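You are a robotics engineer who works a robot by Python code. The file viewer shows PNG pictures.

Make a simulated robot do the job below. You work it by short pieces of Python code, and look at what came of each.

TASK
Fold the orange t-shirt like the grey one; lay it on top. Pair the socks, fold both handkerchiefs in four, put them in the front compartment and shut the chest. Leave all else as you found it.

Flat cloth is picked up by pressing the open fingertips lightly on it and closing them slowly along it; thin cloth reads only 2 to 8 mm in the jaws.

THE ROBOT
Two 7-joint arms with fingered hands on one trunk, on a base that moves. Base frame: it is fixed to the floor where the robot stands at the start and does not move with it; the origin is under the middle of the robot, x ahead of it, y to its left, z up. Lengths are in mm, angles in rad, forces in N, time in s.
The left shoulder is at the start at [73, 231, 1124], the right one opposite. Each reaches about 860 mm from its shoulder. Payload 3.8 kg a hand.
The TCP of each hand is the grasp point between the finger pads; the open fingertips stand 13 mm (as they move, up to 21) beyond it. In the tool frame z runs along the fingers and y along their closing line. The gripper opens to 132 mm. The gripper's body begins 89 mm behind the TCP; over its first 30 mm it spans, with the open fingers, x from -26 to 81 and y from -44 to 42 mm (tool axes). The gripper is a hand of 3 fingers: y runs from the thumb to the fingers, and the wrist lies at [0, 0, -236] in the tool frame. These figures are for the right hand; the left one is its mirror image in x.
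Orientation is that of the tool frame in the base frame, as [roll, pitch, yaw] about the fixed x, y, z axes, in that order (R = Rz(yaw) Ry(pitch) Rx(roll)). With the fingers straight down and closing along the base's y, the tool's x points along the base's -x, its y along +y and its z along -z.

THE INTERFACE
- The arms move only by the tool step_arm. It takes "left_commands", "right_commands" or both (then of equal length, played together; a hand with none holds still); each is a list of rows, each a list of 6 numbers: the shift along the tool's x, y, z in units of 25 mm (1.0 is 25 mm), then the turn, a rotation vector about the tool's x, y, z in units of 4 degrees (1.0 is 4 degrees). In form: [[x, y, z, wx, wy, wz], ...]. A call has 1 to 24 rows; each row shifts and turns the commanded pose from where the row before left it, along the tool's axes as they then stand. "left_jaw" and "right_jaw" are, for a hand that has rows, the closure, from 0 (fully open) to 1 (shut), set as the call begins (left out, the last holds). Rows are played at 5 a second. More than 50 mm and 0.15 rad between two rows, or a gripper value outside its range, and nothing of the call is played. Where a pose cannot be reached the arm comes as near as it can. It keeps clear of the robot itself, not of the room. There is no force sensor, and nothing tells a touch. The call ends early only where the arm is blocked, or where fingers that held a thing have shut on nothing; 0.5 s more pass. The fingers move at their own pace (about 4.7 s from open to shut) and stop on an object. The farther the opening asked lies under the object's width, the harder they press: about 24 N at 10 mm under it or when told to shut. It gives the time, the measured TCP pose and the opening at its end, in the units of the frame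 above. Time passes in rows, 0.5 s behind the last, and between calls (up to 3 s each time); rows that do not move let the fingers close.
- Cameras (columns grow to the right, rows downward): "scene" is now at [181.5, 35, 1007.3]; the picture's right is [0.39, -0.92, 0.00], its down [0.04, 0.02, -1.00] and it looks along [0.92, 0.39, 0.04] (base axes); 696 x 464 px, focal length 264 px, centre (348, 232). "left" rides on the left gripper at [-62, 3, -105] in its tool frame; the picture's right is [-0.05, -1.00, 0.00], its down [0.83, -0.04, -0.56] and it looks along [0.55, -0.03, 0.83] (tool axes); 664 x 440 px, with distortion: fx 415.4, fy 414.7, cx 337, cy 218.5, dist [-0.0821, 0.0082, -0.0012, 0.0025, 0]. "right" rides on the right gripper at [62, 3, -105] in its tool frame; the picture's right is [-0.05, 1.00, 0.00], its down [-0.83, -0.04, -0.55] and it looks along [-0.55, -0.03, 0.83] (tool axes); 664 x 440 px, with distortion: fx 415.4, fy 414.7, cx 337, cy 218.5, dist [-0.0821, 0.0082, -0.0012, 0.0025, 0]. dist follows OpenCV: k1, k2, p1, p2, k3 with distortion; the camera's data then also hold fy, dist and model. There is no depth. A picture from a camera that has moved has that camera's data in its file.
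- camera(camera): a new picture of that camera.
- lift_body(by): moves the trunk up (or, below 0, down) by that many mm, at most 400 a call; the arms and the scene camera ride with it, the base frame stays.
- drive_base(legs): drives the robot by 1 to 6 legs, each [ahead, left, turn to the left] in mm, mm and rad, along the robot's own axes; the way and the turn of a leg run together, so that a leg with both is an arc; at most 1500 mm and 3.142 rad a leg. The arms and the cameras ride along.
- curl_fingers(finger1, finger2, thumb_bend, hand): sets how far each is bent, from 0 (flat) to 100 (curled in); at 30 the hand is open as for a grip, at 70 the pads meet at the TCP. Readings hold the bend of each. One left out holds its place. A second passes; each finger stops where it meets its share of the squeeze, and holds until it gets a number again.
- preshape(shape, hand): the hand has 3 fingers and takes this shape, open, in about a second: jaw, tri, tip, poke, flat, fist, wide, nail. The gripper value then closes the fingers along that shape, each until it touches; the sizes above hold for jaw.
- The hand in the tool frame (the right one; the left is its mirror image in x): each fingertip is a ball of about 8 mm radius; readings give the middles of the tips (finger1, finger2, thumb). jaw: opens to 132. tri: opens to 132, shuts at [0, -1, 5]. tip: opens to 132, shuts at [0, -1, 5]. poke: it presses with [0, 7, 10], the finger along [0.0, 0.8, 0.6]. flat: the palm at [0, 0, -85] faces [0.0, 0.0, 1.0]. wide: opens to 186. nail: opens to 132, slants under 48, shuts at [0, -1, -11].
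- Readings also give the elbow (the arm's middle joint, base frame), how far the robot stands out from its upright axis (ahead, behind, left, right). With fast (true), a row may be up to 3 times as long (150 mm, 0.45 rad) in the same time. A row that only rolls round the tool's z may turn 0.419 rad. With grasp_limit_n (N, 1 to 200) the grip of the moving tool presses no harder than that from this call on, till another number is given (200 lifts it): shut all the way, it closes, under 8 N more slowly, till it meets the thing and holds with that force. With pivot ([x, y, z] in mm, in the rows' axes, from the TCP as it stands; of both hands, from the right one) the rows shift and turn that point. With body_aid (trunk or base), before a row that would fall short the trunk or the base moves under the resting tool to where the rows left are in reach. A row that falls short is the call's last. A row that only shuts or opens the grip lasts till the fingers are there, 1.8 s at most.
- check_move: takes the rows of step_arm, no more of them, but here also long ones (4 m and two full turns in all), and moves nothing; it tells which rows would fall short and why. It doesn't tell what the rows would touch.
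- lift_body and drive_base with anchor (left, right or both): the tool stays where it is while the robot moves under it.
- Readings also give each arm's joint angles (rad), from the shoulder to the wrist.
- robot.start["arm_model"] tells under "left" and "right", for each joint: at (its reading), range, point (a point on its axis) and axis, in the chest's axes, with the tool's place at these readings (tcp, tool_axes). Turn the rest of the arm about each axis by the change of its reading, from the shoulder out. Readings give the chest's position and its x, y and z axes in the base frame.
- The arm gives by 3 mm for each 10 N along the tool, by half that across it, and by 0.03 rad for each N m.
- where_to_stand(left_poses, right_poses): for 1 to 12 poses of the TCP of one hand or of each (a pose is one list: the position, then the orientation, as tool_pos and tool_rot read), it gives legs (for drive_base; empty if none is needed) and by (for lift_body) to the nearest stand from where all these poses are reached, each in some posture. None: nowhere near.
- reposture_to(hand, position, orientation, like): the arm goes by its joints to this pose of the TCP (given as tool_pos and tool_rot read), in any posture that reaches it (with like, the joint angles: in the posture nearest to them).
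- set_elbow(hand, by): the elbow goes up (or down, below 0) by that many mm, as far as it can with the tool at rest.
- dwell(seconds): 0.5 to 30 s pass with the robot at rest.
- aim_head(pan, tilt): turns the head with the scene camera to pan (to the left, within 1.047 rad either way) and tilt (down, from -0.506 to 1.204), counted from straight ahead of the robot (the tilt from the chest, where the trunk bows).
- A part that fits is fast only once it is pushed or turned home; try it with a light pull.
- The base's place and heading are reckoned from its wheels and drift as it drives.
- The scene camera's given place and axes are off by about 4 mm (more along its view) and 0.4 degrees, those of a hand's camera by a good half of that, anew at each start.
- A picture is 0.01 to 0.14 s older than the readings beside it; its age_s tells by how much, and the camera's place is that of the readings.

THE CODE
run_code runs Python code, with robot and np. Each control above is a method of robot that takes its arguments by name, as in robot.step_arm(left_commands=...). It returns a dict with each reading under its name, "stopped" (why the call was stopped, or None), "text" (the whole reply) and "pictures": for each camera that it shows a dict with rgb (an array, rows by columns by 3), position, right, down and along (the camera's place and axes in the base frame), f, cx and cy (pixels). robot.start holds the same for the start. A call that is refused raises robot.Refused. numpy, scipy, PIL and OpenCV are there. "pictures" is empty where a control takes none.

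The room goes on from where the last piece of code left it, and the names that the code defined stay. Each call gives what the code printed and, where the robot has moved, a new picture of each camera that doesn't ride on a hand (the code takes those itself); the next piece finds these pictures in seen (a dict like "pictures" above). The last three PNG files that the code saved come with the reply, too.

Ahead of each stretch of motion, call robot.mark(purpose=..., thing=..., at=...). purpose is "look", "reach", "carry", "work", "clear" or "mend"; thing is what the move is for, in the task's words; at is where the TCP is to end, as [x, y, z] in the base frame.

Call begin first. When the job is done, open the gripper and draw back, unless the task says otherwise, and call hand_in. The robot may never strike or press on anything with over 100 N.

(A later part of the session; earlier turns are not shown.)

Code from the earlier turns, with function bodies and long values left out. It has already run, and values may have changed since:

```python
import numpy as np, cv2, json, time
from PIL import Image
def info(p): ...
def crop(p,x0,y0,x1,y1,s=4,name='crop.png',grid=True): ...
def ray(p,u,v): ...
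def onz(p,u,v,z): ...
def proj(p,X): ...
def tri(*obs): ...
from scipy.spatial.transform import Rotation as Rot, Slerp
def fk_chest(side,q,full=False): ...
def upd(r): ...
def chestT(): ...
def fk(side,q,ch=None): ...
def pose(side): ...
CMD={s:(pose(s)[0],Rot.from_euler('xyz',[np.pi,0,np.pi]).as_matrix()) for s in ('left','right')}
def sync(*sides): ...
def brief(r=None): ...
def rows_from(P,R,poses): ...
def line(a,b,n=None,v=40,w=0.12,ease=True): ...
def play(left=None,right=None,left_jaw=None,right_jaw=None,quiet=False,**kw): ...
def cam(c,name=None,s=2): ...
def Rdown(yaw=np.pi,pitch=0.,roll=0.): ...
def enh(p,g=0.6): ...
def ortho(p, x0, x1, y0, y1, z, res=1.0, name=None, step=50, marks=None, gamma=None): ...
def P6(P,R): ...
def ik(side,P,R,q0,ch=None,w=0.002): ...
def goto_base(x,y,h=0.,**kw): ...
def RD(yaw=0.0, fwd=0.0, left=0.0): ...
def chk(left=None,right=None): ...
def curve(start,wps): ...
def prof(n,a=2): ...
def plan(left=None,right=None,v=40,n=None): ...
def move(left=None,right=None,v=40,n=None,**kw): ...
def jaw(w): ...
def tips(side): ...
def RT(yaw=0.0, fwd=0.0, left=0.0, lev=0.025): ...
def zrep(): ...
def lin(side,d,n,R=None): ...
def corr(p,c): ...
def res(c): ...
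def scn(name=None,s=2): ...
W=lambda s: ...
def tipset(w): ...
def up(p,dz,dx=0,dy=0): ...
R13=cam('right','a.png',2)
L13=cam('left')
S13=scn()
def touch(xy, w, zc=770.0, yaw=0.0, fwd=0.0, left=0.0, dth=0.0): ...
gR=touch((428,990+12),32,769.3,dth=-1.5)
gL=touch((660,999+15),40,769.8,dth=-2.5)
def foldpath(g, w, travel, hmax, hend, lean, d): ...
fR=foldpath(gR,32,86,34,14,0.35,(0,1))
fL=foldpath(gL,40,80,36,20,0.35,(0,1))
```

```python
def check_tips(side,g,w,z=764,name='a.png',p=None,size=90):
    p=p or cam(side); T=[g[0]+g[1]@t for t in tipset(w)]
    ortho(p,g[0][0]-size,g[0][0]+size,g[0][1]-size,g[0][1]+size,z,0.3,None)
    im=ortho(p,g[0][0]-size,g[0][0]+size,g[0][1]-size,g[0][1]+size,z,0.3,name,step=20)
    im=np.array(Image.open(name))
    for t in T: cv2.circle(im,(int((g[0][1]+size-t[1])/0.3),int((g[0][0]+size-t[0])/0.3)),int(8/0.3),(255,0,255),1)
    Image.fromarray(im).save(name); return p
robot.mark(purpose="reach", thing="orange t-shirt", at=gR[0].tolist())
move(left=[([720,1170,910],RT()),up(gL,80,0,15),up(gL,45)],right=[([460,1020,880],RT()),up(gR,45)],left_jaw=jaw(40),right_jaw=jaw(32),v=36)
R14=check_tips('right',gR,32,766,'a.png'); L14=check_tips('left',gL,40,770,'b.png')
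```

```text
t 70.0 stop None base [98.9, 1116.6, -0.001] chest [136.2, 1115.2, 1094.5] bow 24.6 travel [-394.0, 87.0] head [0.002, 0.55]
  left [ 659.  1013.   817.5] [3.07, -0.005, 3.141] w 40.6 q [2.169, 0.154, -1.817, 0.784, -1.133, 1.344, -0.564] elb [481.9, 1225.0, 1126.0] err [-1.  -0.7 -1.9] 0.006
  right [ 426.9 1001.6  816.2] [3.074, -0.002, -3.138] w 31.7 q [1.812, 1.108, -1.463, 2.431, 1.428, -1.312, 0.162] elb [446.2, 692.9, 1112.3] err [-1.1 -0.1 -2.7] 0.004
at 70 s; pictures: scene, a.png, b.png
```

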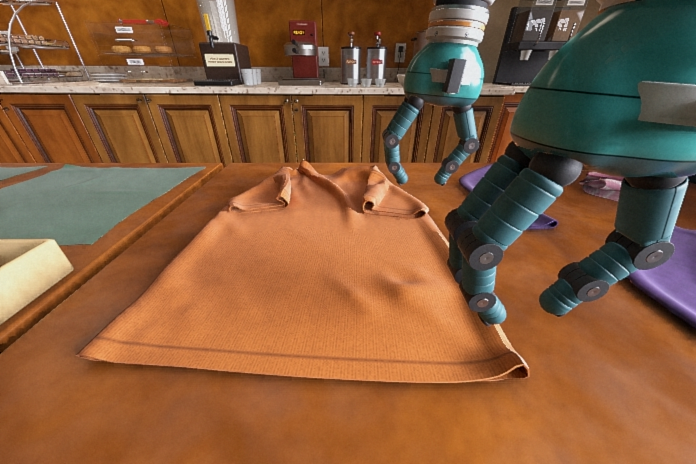

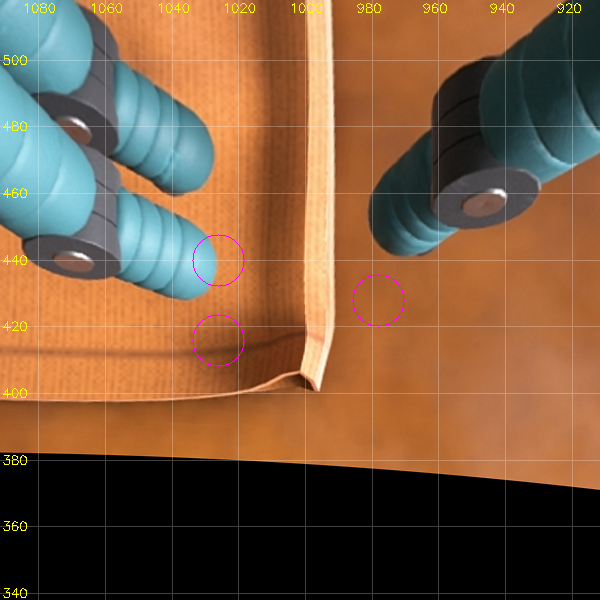

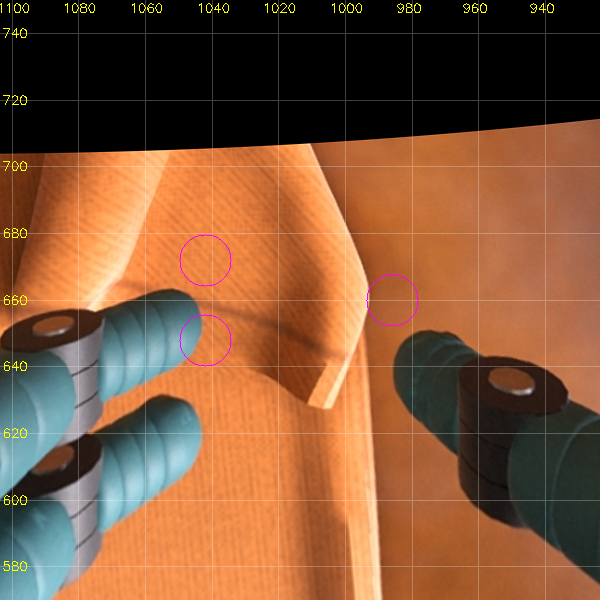

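```python
gR=up(gR,0,0,1.5); gL=up(gL,0,0,-4)
move(left=[gL],right=[gR],v=14,quiet=True); zrep()
def closing(side,w,d,n=8):
    P,R=CMD[side]; d=np.array([d[0],d[1],0.]); k=w/5.6
    return [(P+d*w/2*min(1,(i+1)/k),R) for i in range(n)]
robot.mark(purpose="work", thing="orange t-shirt", at=[428,1104,788])
play(left=closing('left',40,(0,1),9),right=closing('right',32,(0,1),9),left_jaw=1,right_jaw=1,quiet=True); zrep()
R15=cam('right','a.png',1); L15=cam('left','b.png',1)
```

```text
left cmd z 774.4 meas [ 658.8 1008.8  773.1] err [-1.2 -0.9 -1.3] tips z [769.41 770.03 767.64] w 41.0 bend [58.0, 58.0, 58.0]
    right cmd z 773.9 meas [ 427.3 1002.2  775. ] err [-0.7 -1.   1.1] tips z [772.19 770.63 769.98] w 32.6 bend [60.0, 60.0, 60.0]
    left cmd z 774.4 meas [ 659.2 1029.2  774.5] err [-0.8 -0.5  0.1] tips z [768.24 769.12 767.97] w 0.0 bend [69.0, 70.0, 70.0]
    right cmd z 773.9 meas [ 427.5 1020.3  775.6] err [-0.5  1.1  1.7] tips z [769.89 769.84 769.43] w 0.0 bend [72.0, 72.0, 70.0]
at 74 s; pictures: scene, a.png, b.png
```

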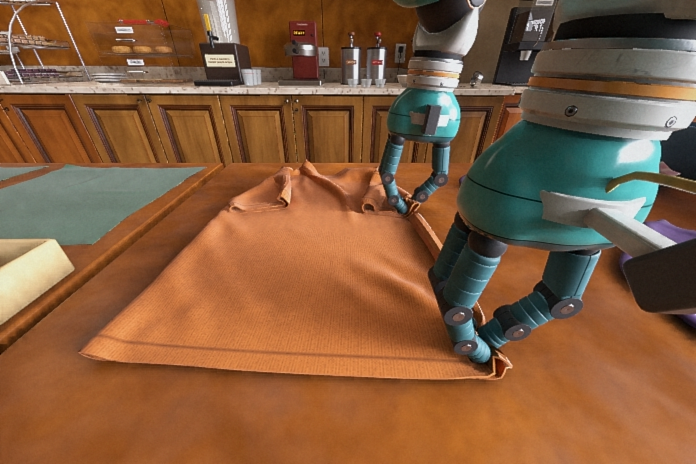

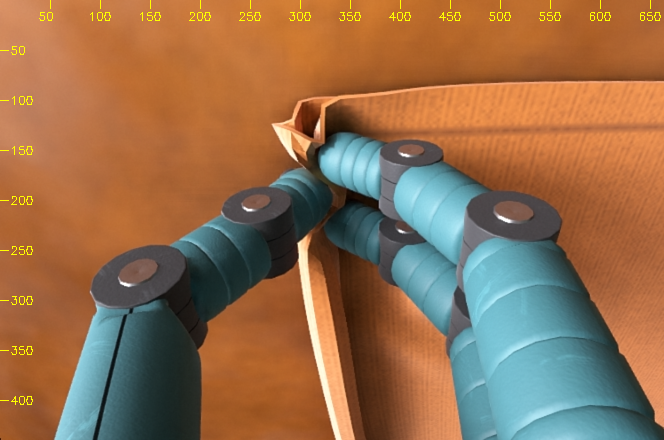

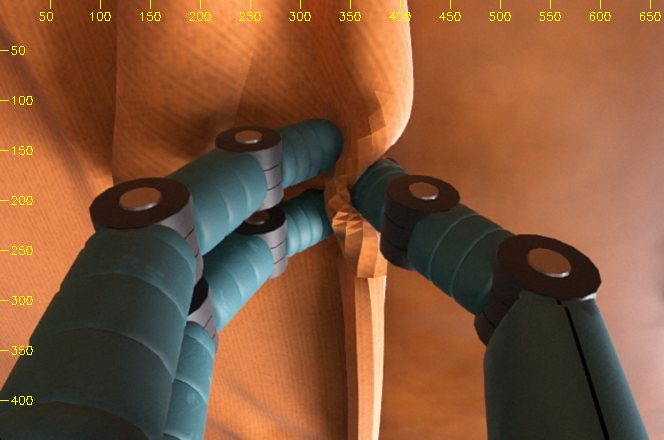

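```python
fR=foldpath(gR,32,86,36,16,0.35,(0,1)); fL=foldpath(gL,40,82,38,22,0.35,(0,1))
move(left=fL,right=fR,v=12)
R16=cam('right','a.png',1); L16=cam('left','b.png',1); S16=scn(); ortho(S16,330,950,900,1420,766,0.6,'c.png');
```

```text
t 77.2 stop None base [98.9, 1116.6, -0.001] chest [136.1, 1115.2, 1094.2] bow 24.6 travel [-394.0, 87.0] head [0.002, 0.55]
  left [ 659.4 1110.6  794.7] [-2.866, 0.0, -3.14] w 0.0 q [2.059, 0.7, -1.792, 1.396, -1.168, 0.916, -0.588] elb [500.9, 1401.9, 1137.0] err [-0.6 -1.1 -1.7] 0.002
  right [ 427.4 1105.3  787.3] [-2.859, 0.0, -3.138] w 0.0 q [1.944, 0.466, -1.553, 1.979, 1.539, -1.604, 0.36] elb [505.1, 890.8, 1086.0] err [-0.6  0.1 -2.6] 0.004
at 77 s; pictures: scene, a.png, b.png, c.png
```

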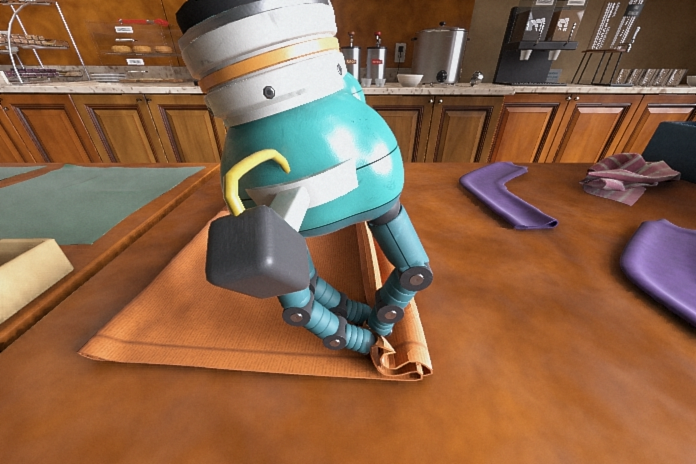

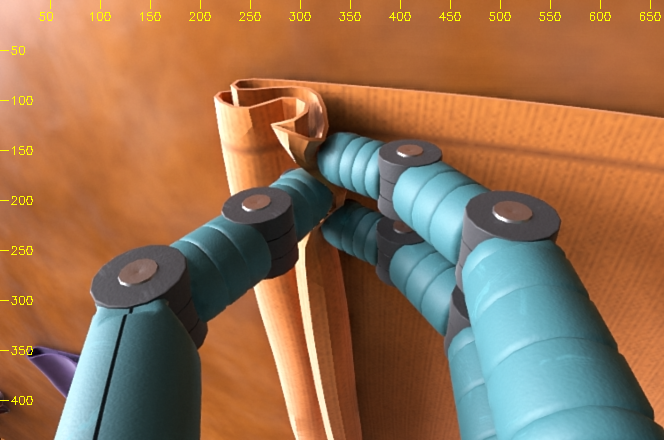

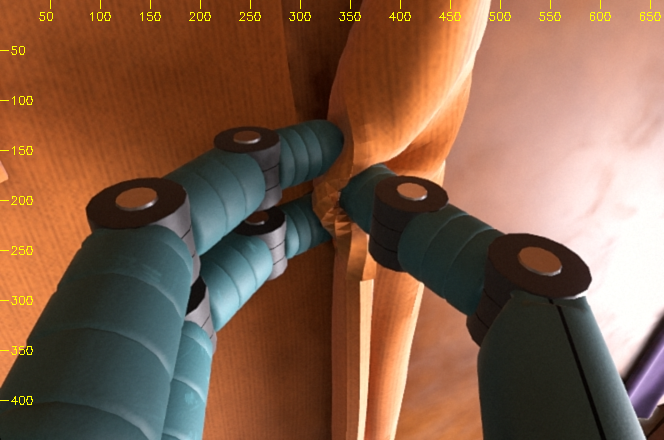

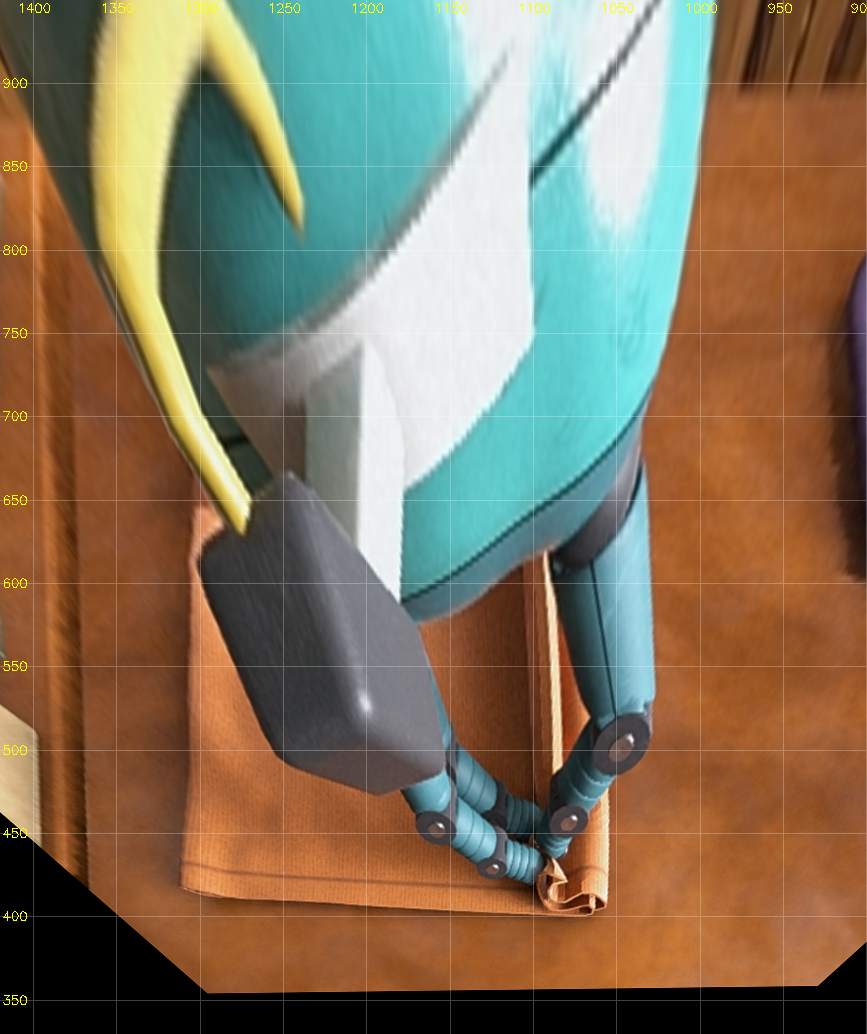

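```python
move(left=[up(CMD['left'],-7,0,8)],right=[up(CMD['right'],-5,0,8)],v=6,quiet=True)
robot.mark(purpose="clear", thing="orange t-shirt", at=[430,1170,850])
play(left=closing('left',34,(0,1),7),right=closing('right',32,(0,1),7),left_jaw=jaw(34),right_jaw=jaw(32),quiet=True)
move(left=[up(CMD['left'],4,0,25),up(CMD['left'],50,0,60),([690,1270,900],RT())],right=[up(CMD['right'],2,0,25),up(CMD['right'],50,10,30),([540,1090,930],RT())],v=22)
R17=cam('right','a.png',2); L17=cam('left','b.png',1); S17=scn(); ortho(S17,330,950,900,1420,766,0.6,'c.png');
```

```text
t 82.9 stop None base [98.9, 1116.6, -0.001] chest [135.9, 1115.0, 1095.2] bow 24.5 travel [-394.0, 87.0] head [0.002, 0.55]
  left [ 689.9 1269.8  898.3] [3.117, -0.002, -3.14] w 35.5 q [2.243, 0.925, -1.85, 1.384, -1.166, 1.307, -0.75] elb [472.1, 1455.9, 1206.2] err [-0.1 -0.2 -1.7] 0.003
  right [ 539.9 1089.4  927.3] [3.114, -0.002, -3.138] w 33.0 q [1.997, 0.819, -1.236, 1.871, 1.714, -1.593, -0.077] elb [488.9, 789.0, 1145.1] err [-0.1 -0.6 -2.7] 0.005
at 83 s; pictures: scene, a.png, b.png, c.png
```

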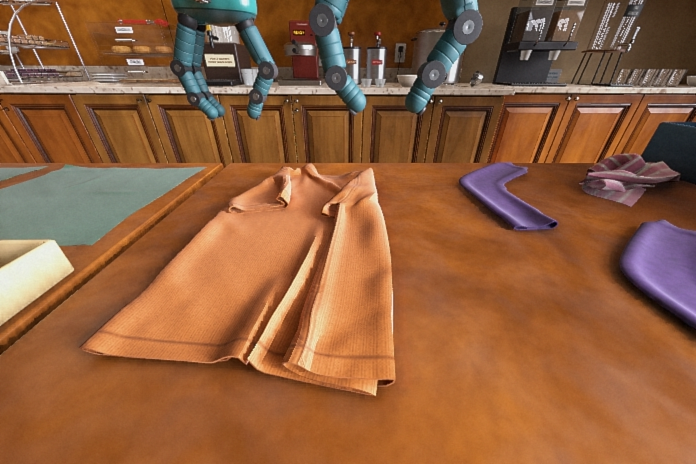

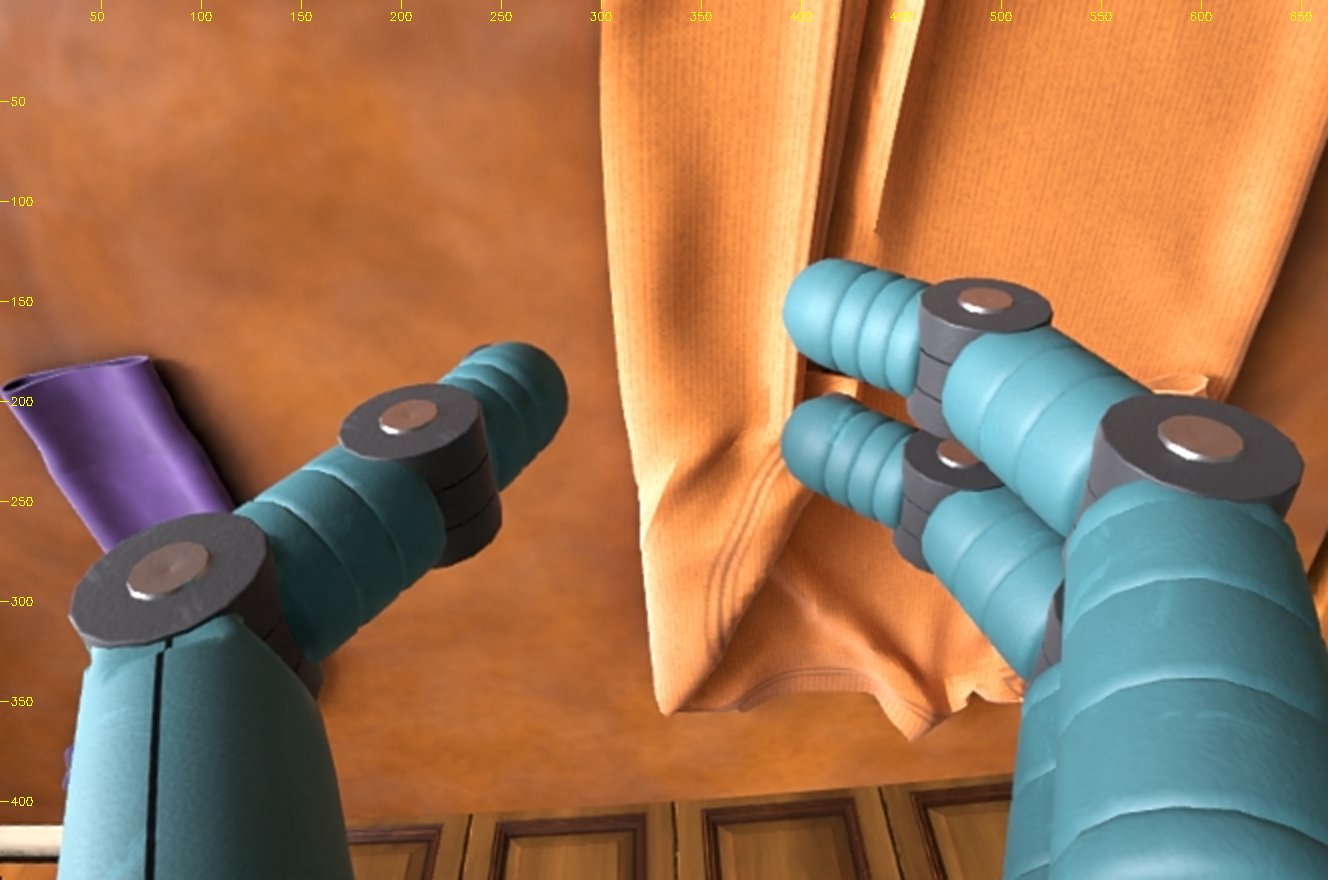

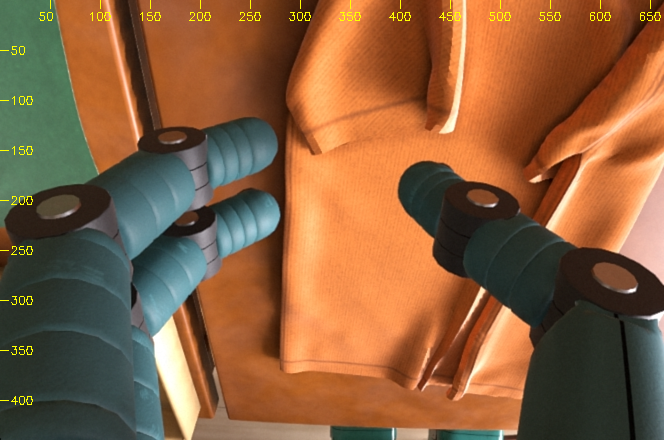

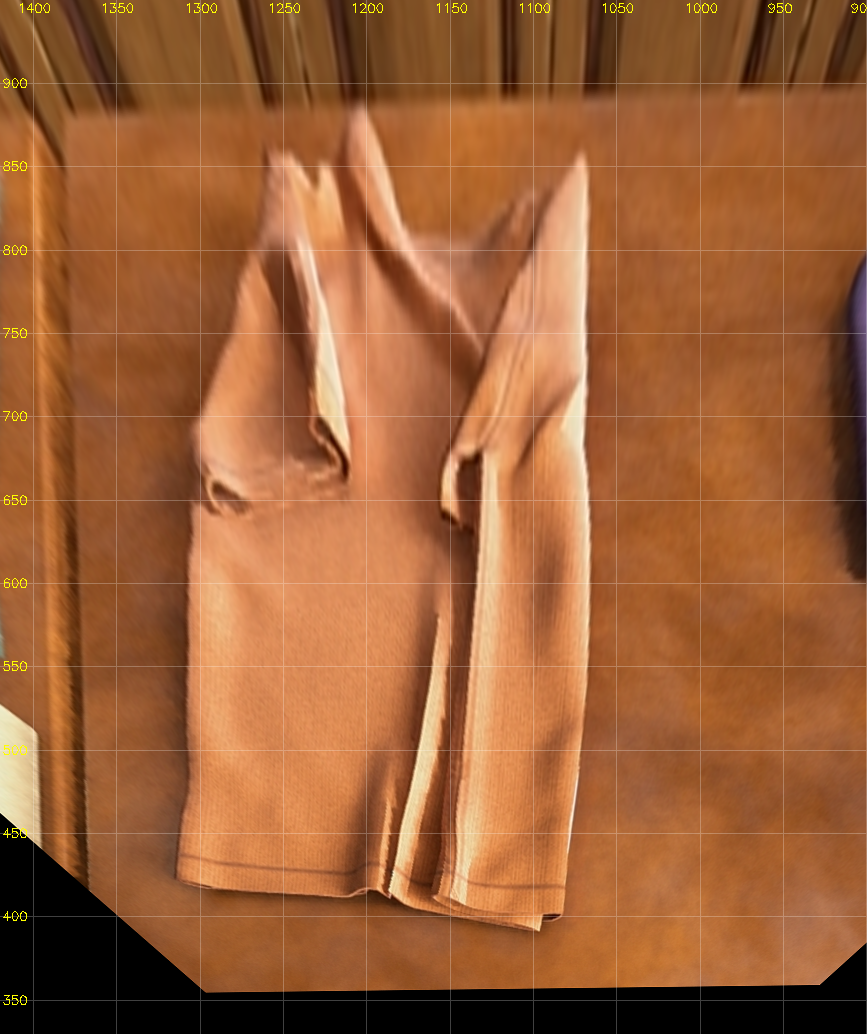

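```python
robot.mark(purpose="mend", thing="orange t-shirt", at=[428,1092,776])
goto_base(92,1203,0.)
S18=scn(); ortho(S18,330,950,950,1420,766,0.6,'c.png');
R18=cam('right'); ortho(R18,500,950,950,1420,768,0.6,'a.png'); L18=cam('left'); ortho(L18,330,800,950,1420,766,0.6,'b.png');
```

```text
t 86.8 stop stopped in leg 1: the robot was blocked (the scanner: something stands in the base's way); the commanded pose is now the measured one base [98.4, 1169.1, 0.001] chest [131.6, 1169.8, 1095.1] bow 24.5 travel [-395.0, 87.0] head [0.002, 0.55]
  left [ 685.5 1324.3  898.5] [3.119, -0.002, -3.14] w 35.5 q [2.243, 0.925, -1.85, 1.386, -1.166, 1.306, -0.75] elb [468.0, 1511.0, 1206.0] err [0. 0. 0.] 0.0
  right [ 534.9 1144.7  927.3] [3.115, -0.002, -3.138] w 33.0 q [1.998, 0.815, -1.236, 1.871, 1.714, -1.595, -0.073] elb [484.9, 844.2, 1144.8] err [0. 0. 0.] 0.0
at 87 s; pictures: scene, c.png, a.png, b.png
```

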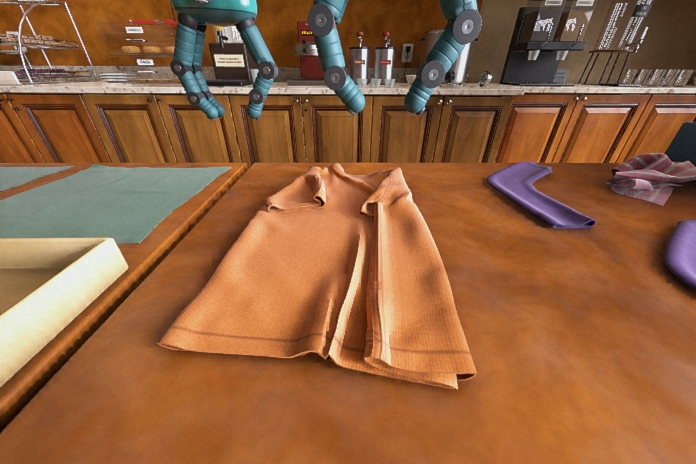

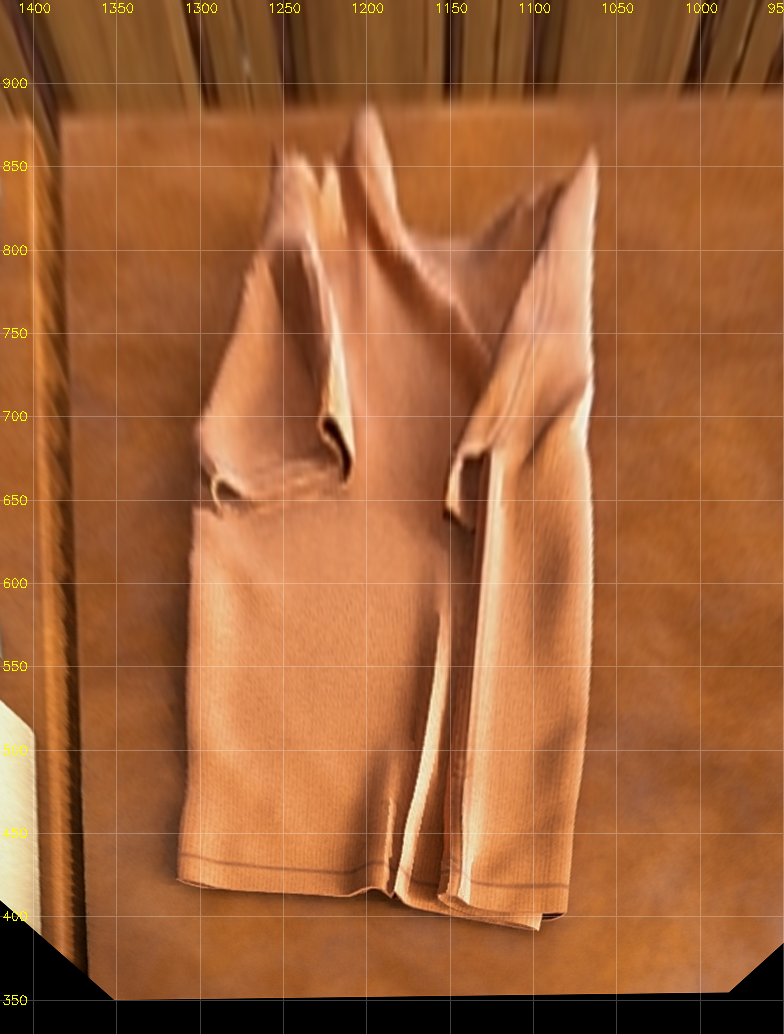

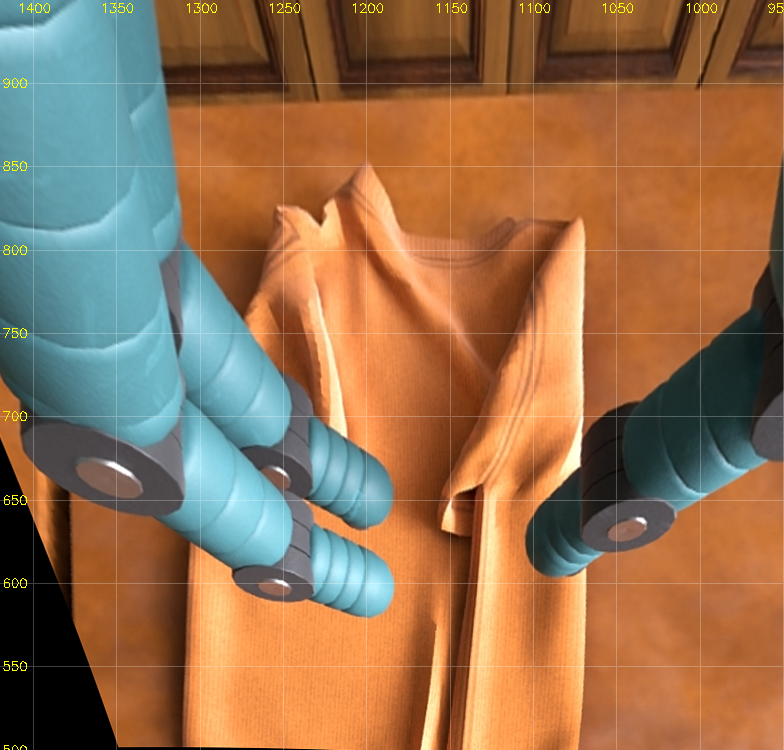

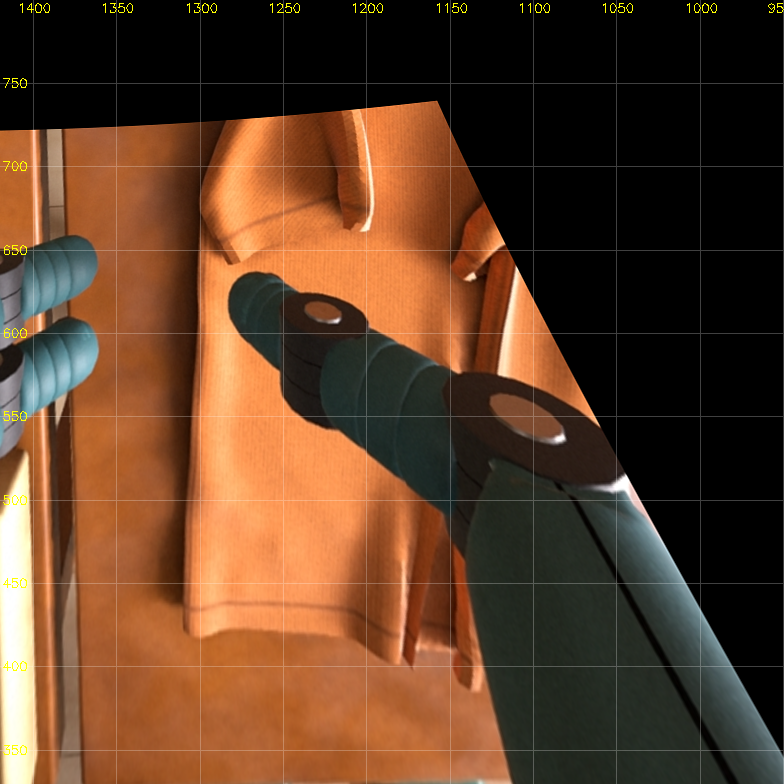

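```python
pinL=touch((440,1280),34,770); dragR=touch((428,1112),20,772.5)
def plan_left_flap(near,fw=0.):
    gN=touch((443,1308-12),32,769.3,dth=1.5); gF=touch((672,1303-15),40,769.8,dth=2.5,fwd=fw)
    fN=foldpath(gN,32,78,34,18,0.12,(0,-1)); fF=foldpath(gF,40,70,36,24,0.12,(0,-1))
    return [up(gN,60),gN]+fN,[up(gF,60),gF]+fF
N,F=plan_left_flap('left')
print('near left, far right'); chk(left=N,right=F)
print('near right, far left'); chk(left=F,right=N)
print('spread'); chk(left=[up(pinL,40),pinL],right=[up(dragR,40),dragR])
```

```text
near left, far right
every row is in reach
near right, far left
every row is in reach
spread
every row is in reach
at 87 s; pictures: scene
```

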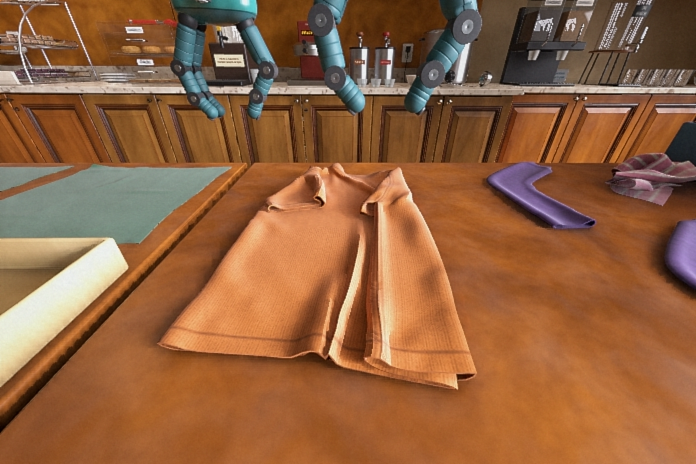

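```python
pinL=touch((447,1280),32,769.8); dragR=touch((428,1112),20,771.8)
move(left=[([500,1290,860],RT()),up(pinL,25),pinL],right=[([450,1115,850],RT()),up(dragR,25),dragR],left_jaw=jaw(32),right_jaw=jaw(20),v=26,quiet=True); zrep()
move(right=[up(dragR,0,2,-19)],v=6,quiet=True); zrep()
gN=touch((445,1308-12),32,769.3,dth=1.5); gF=touch((672,1303-15),40,769.8,dth=2.5)
robot.mark(purpose="reach", thing="orange t-shirt", at=gF[0].tolist())
move(left=[up(pinL,25),up(gN,45)],right=[up(dragR,50,10,-19),([600,1200,860],RT()),up(gF,50)],right_jaw=jaw(40),v=32)
L19=check_tips('left',gN,32,766,'a.png'); R19=check_tips('right',gF,40,770,'b.png'); S19=scn(); ortho(S19,330,950,950,1420,766,0.6,'c.png');
```

```text
left cmd z 774.4 meas [ 446.7 1279.7  774.3] err [-0.3 -0.1 -0.1] tips z [769.47 770.26 769.32] w 32.6 bend [60.0, 60.0, 60.0]
    right cmd z 776.4 meas [ 427.9 1111.9  776.9] err [-0.1  0.1  0.5] tips z [772.16 772.84 771.92] w 19.8 bend [64.0, 64.0, 64.0]
    left cmd z 774.4 meas [ 446.7 1280.   774.8] err [-0.3  0.2  0.4] tips z [769.92 770.72 769.87] w 31.7 bend [60.0, 60.0, 61.0]
    right cmd z 776.4 meas [ 429.7 1093.3  777. ] err [-0.3  0.5  0.6] tips z [773.12 772.98 771.98] w 20.8 bend [64.0, 64.0, 64.0]
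t 94.6 stop None base [98.4, 1169.1, 0.001] chest [131.5, 1169.9, 1095.3] bow 24.5 travel [-395.0, 87.0] head [0.002, 0.55]
  left [ 445.2 1296.1  818.5] [3.136, 0.002, -3.14] w 31.7 q [2.278, 1.051, -1.983, 2.354, -1.597, 1.007, 0.131] elb [447.9, 1547.1, 1216.0] err [ 0.2  0.1 -0.4] 0.003
  right [ 671.8 1288.3  824.8] [-3.126, 0.001, -3.14] w 40.3 q [2.011, 0.072, -1.337, 0.585, 1.55, -1.511, -0.642] elb [470.0, 1072.0, 1082.9] err [-0.2  0.2  0.4] 0.002
at 95 s; pictures: scene, a.png, b.png, c.png
```

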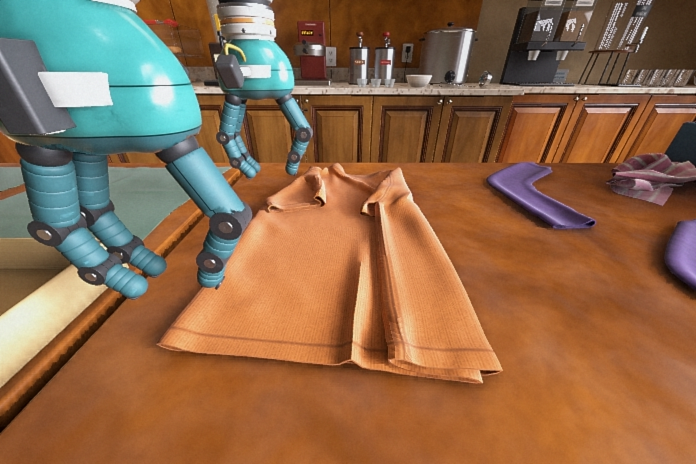

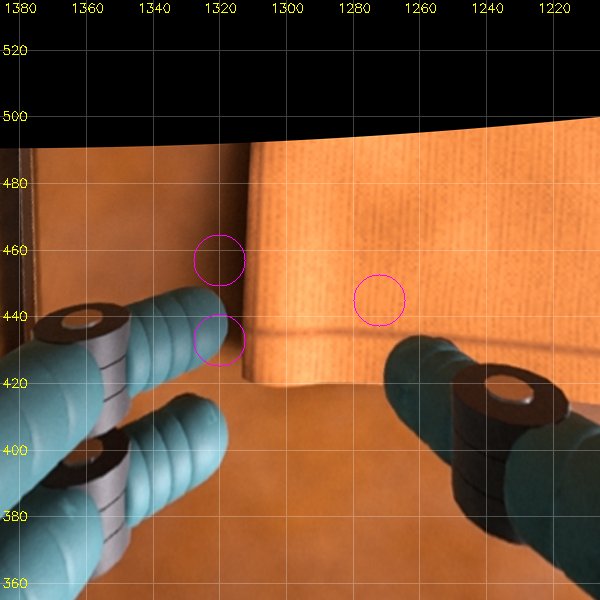

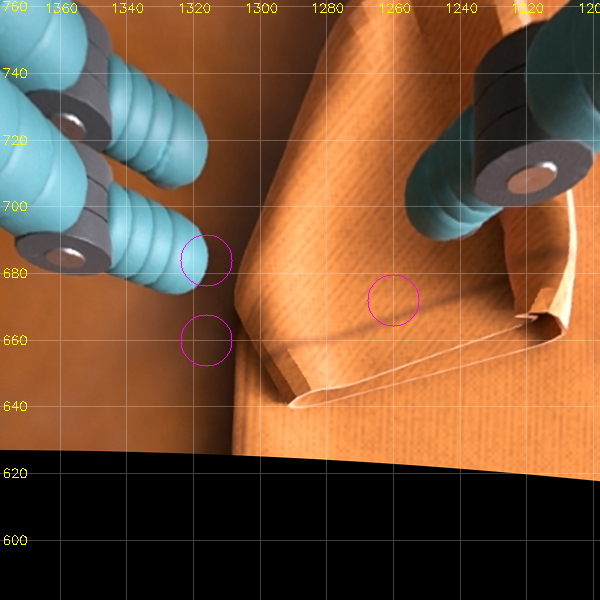

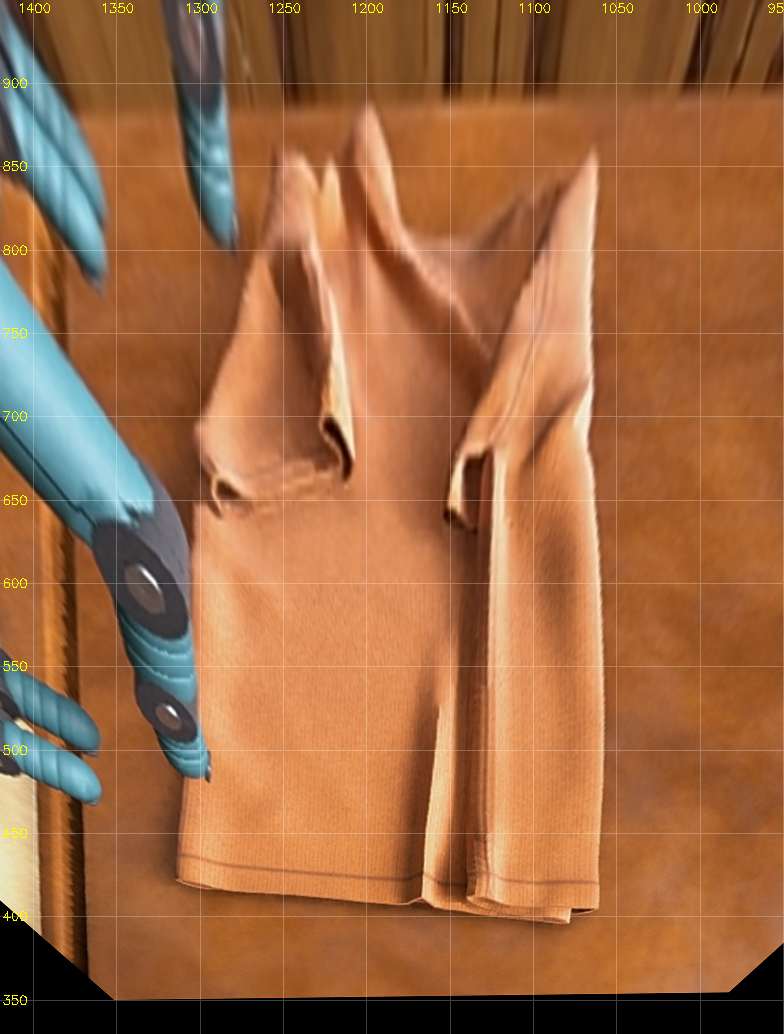

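```python
def zoff(side): return pose(side)[0][2]-CMD[side][0][2]
gN=touch((445,1300),32,767.8-zoff('left'),dth=1.5); gF=touch((670,1292),40,768.3-zoff('right'),dth=2.5)
move(left=[gN],right=[gF],v=14,quiet=True); zrep()
robot.mark(purpose="work", thing="orange t-shirt", at=[670,1196,794])
play(left=closing('left',32,(0,-1),9),right=closing('right',40,(0,-1),9),left_jaw=1,right_jaw=1,quiet=True); zrep()
R20=cam('right','a.png',1); L20=cam('left','b.png',1)
```

```text
left cmd z 772.9 meas [ 444.8 1299.4  773.8] err [-0.2 -0.6  0.9] tips z [768.31 769.06 769.01] w 31.7 bend [60.0, 60.0, 61.0]
    right cmd z 772.6 meas [ 670.4 1291.3  775.4] err [ 0.4 -0.8  2.8] tips z [769.75 770.37 771.91] w 40.6 bend [58.0, 58.0, 58.0]
    left cmd z 772.9 meas [ 444.7 1283.1  773.9] err [-0.3 -0.9  1. ] tips z [767.36 768.08 769.87] w 0.0 bend [70.0, 71.0, 70.0]
    right cmd z 772.6 meas [ 670.1 1271.6  776.2] err [ 0.1 -0.5  3.6] tips z [771.28 771.07 772.47] w 0.0 bend [72.0, 71.0, 68.0]
at 99 s; pictures: scene, a.png, b.png
```

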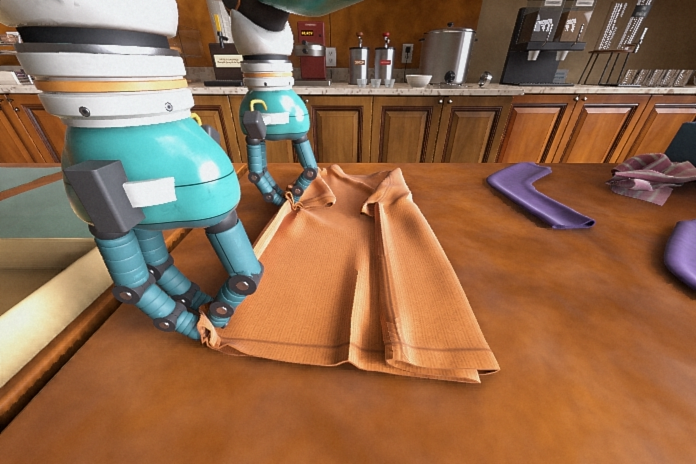

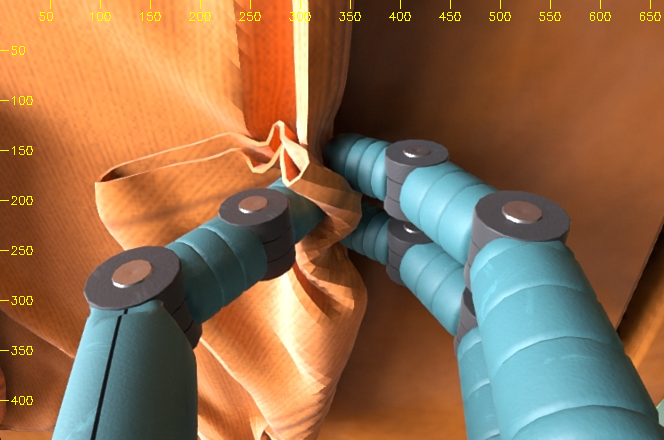

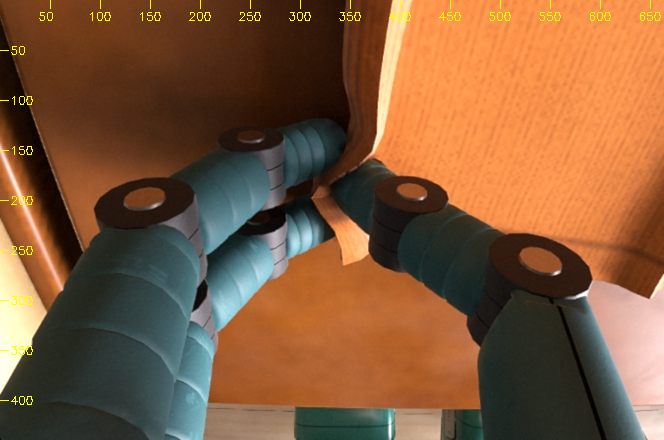

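```python
fN=foldpath(gN,32,90,37,16,0.15,(0,-1)); fF=foldpath(gF,40,77,40,24,0.15,(0,-1))
move(left=fN,right=fF,v=12)
R20=cam('right','a.png',1); L20=cam('left','b.png',1); S20=scn(); ortho(S20,330,950,950,1420,766,0.6,'c.png');
```

```text
t 101.6 stop None base [98.4, 1169.1, 0.001] chest [131.2, 1169.8, 1095.7] bow 24.5 travel [-395.0, 87.0] head [0.002, 0.55]
  left [ 445.5 1193.6  789.1] [2.988, 0.002, -3.14] w 0.0 q [2.26, 0.569, -1.899, 2.049, -1.473, 1.112, 0.284] elb [491.0, 1400.0, 1190.9] err [ 0.5 -0.4  0.2] 0.003
  right [ 669.6 1194.8  797.7] [3.011, 0.003, 3.141] w 0.0 q [1.838, 0.518, -1.333, 1.187, 1.559, -1.351, -0.522] elb [497.9, 919.9, 1065.1] err [-0.4 -0.3  1.1] 0.006
at 102 s; pictures: scene, a.png, b.png, c.png
```

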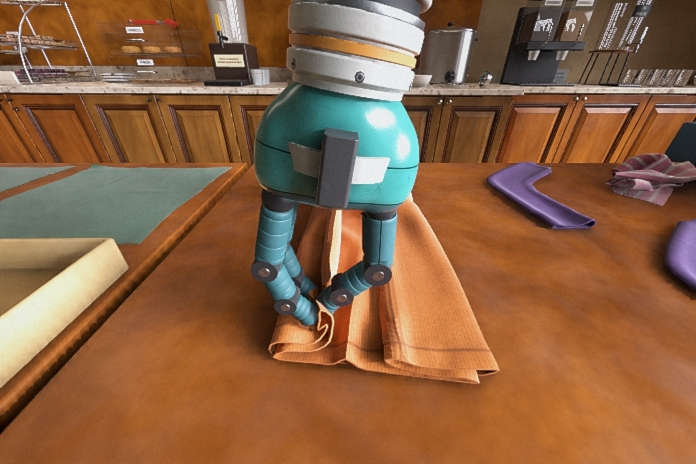

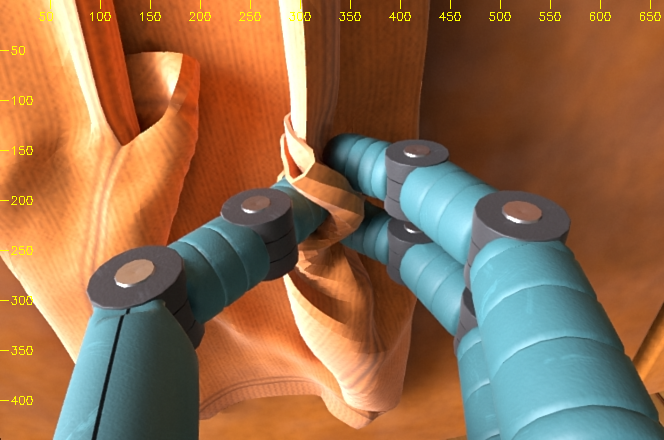

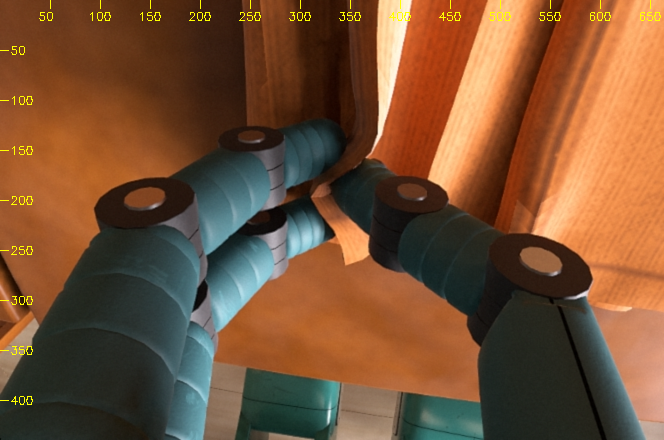

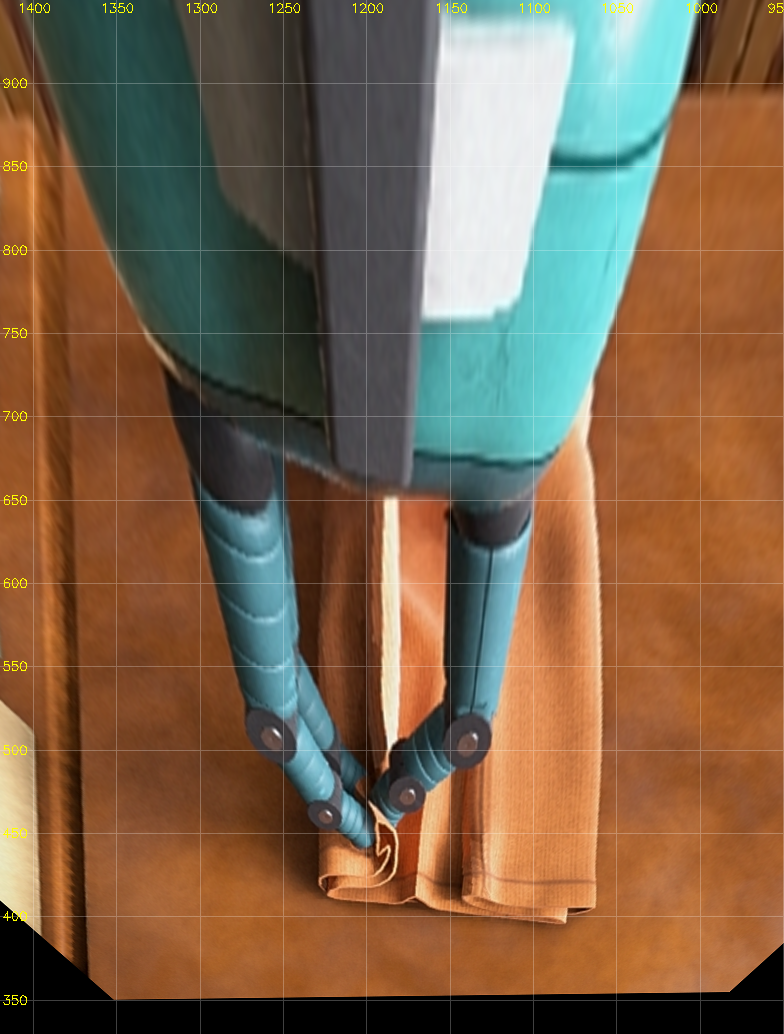

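```python
move(left=[up(CMD['left'],-2,0,12)],right=[up(CMD['right'],-3,0,12)],v=6,quiet=True)
robot.mark(purpose="clear", thing="orange t-shirt", at=[560,1120,940])
play(left=closing('left',32,(0,-1),7),right=closing('right',32,(0,-1),7),left_jaw=jaw(32),right_jaw=jaw(32),quiet=True)
move(left=[up(CMD['left'],5,0,-18),up(CMD['left'],55,0,-20),([560,1300,930],RT())],right=[up(CMD['right'],5,0,-18),up(CMD['right'],55,0,-30),([620,1120,940],RT())],v=22,right_jaw=jaw(40))
R21=cam('right','a.png',2); L21=cam('left'); S21=scn(); ortho(S21,330,950,950,1420,768,0.6,'c.png'); crop(S21,240,140,480,280,5,'b.png')
```

```text
t 108.0 stop None base [98.4, 1169.1, 0.001] chest [131.2, 1169.8, 1095.8] bow 24.4 travel [-395.0, 87.0] head [0.002, 0.55]
  left [ 559.7 1300.4  929.7] [3.112, -0.002, -3.14] w 31.7 q [2.33, 1.101, -1.752, 1.93, -1.232, 1.326, -0.351] elb [433.9, 1554.9, 1237.0] err [-0.3  0.4 -0.3] 0.005
  right [ 619.5 1119.9  941.2] [3.114, 0.003, -3.141] w 39.0 q [2.016, 0.812, -1.253, 1.566, 1.71, -1.623, -0.365] elb [485.0, 846.9, 1150.0] err [-0.5 -0.1  1.2] 0.004
at 108 s; pictures: scene, a.png, c.png, b.png
```

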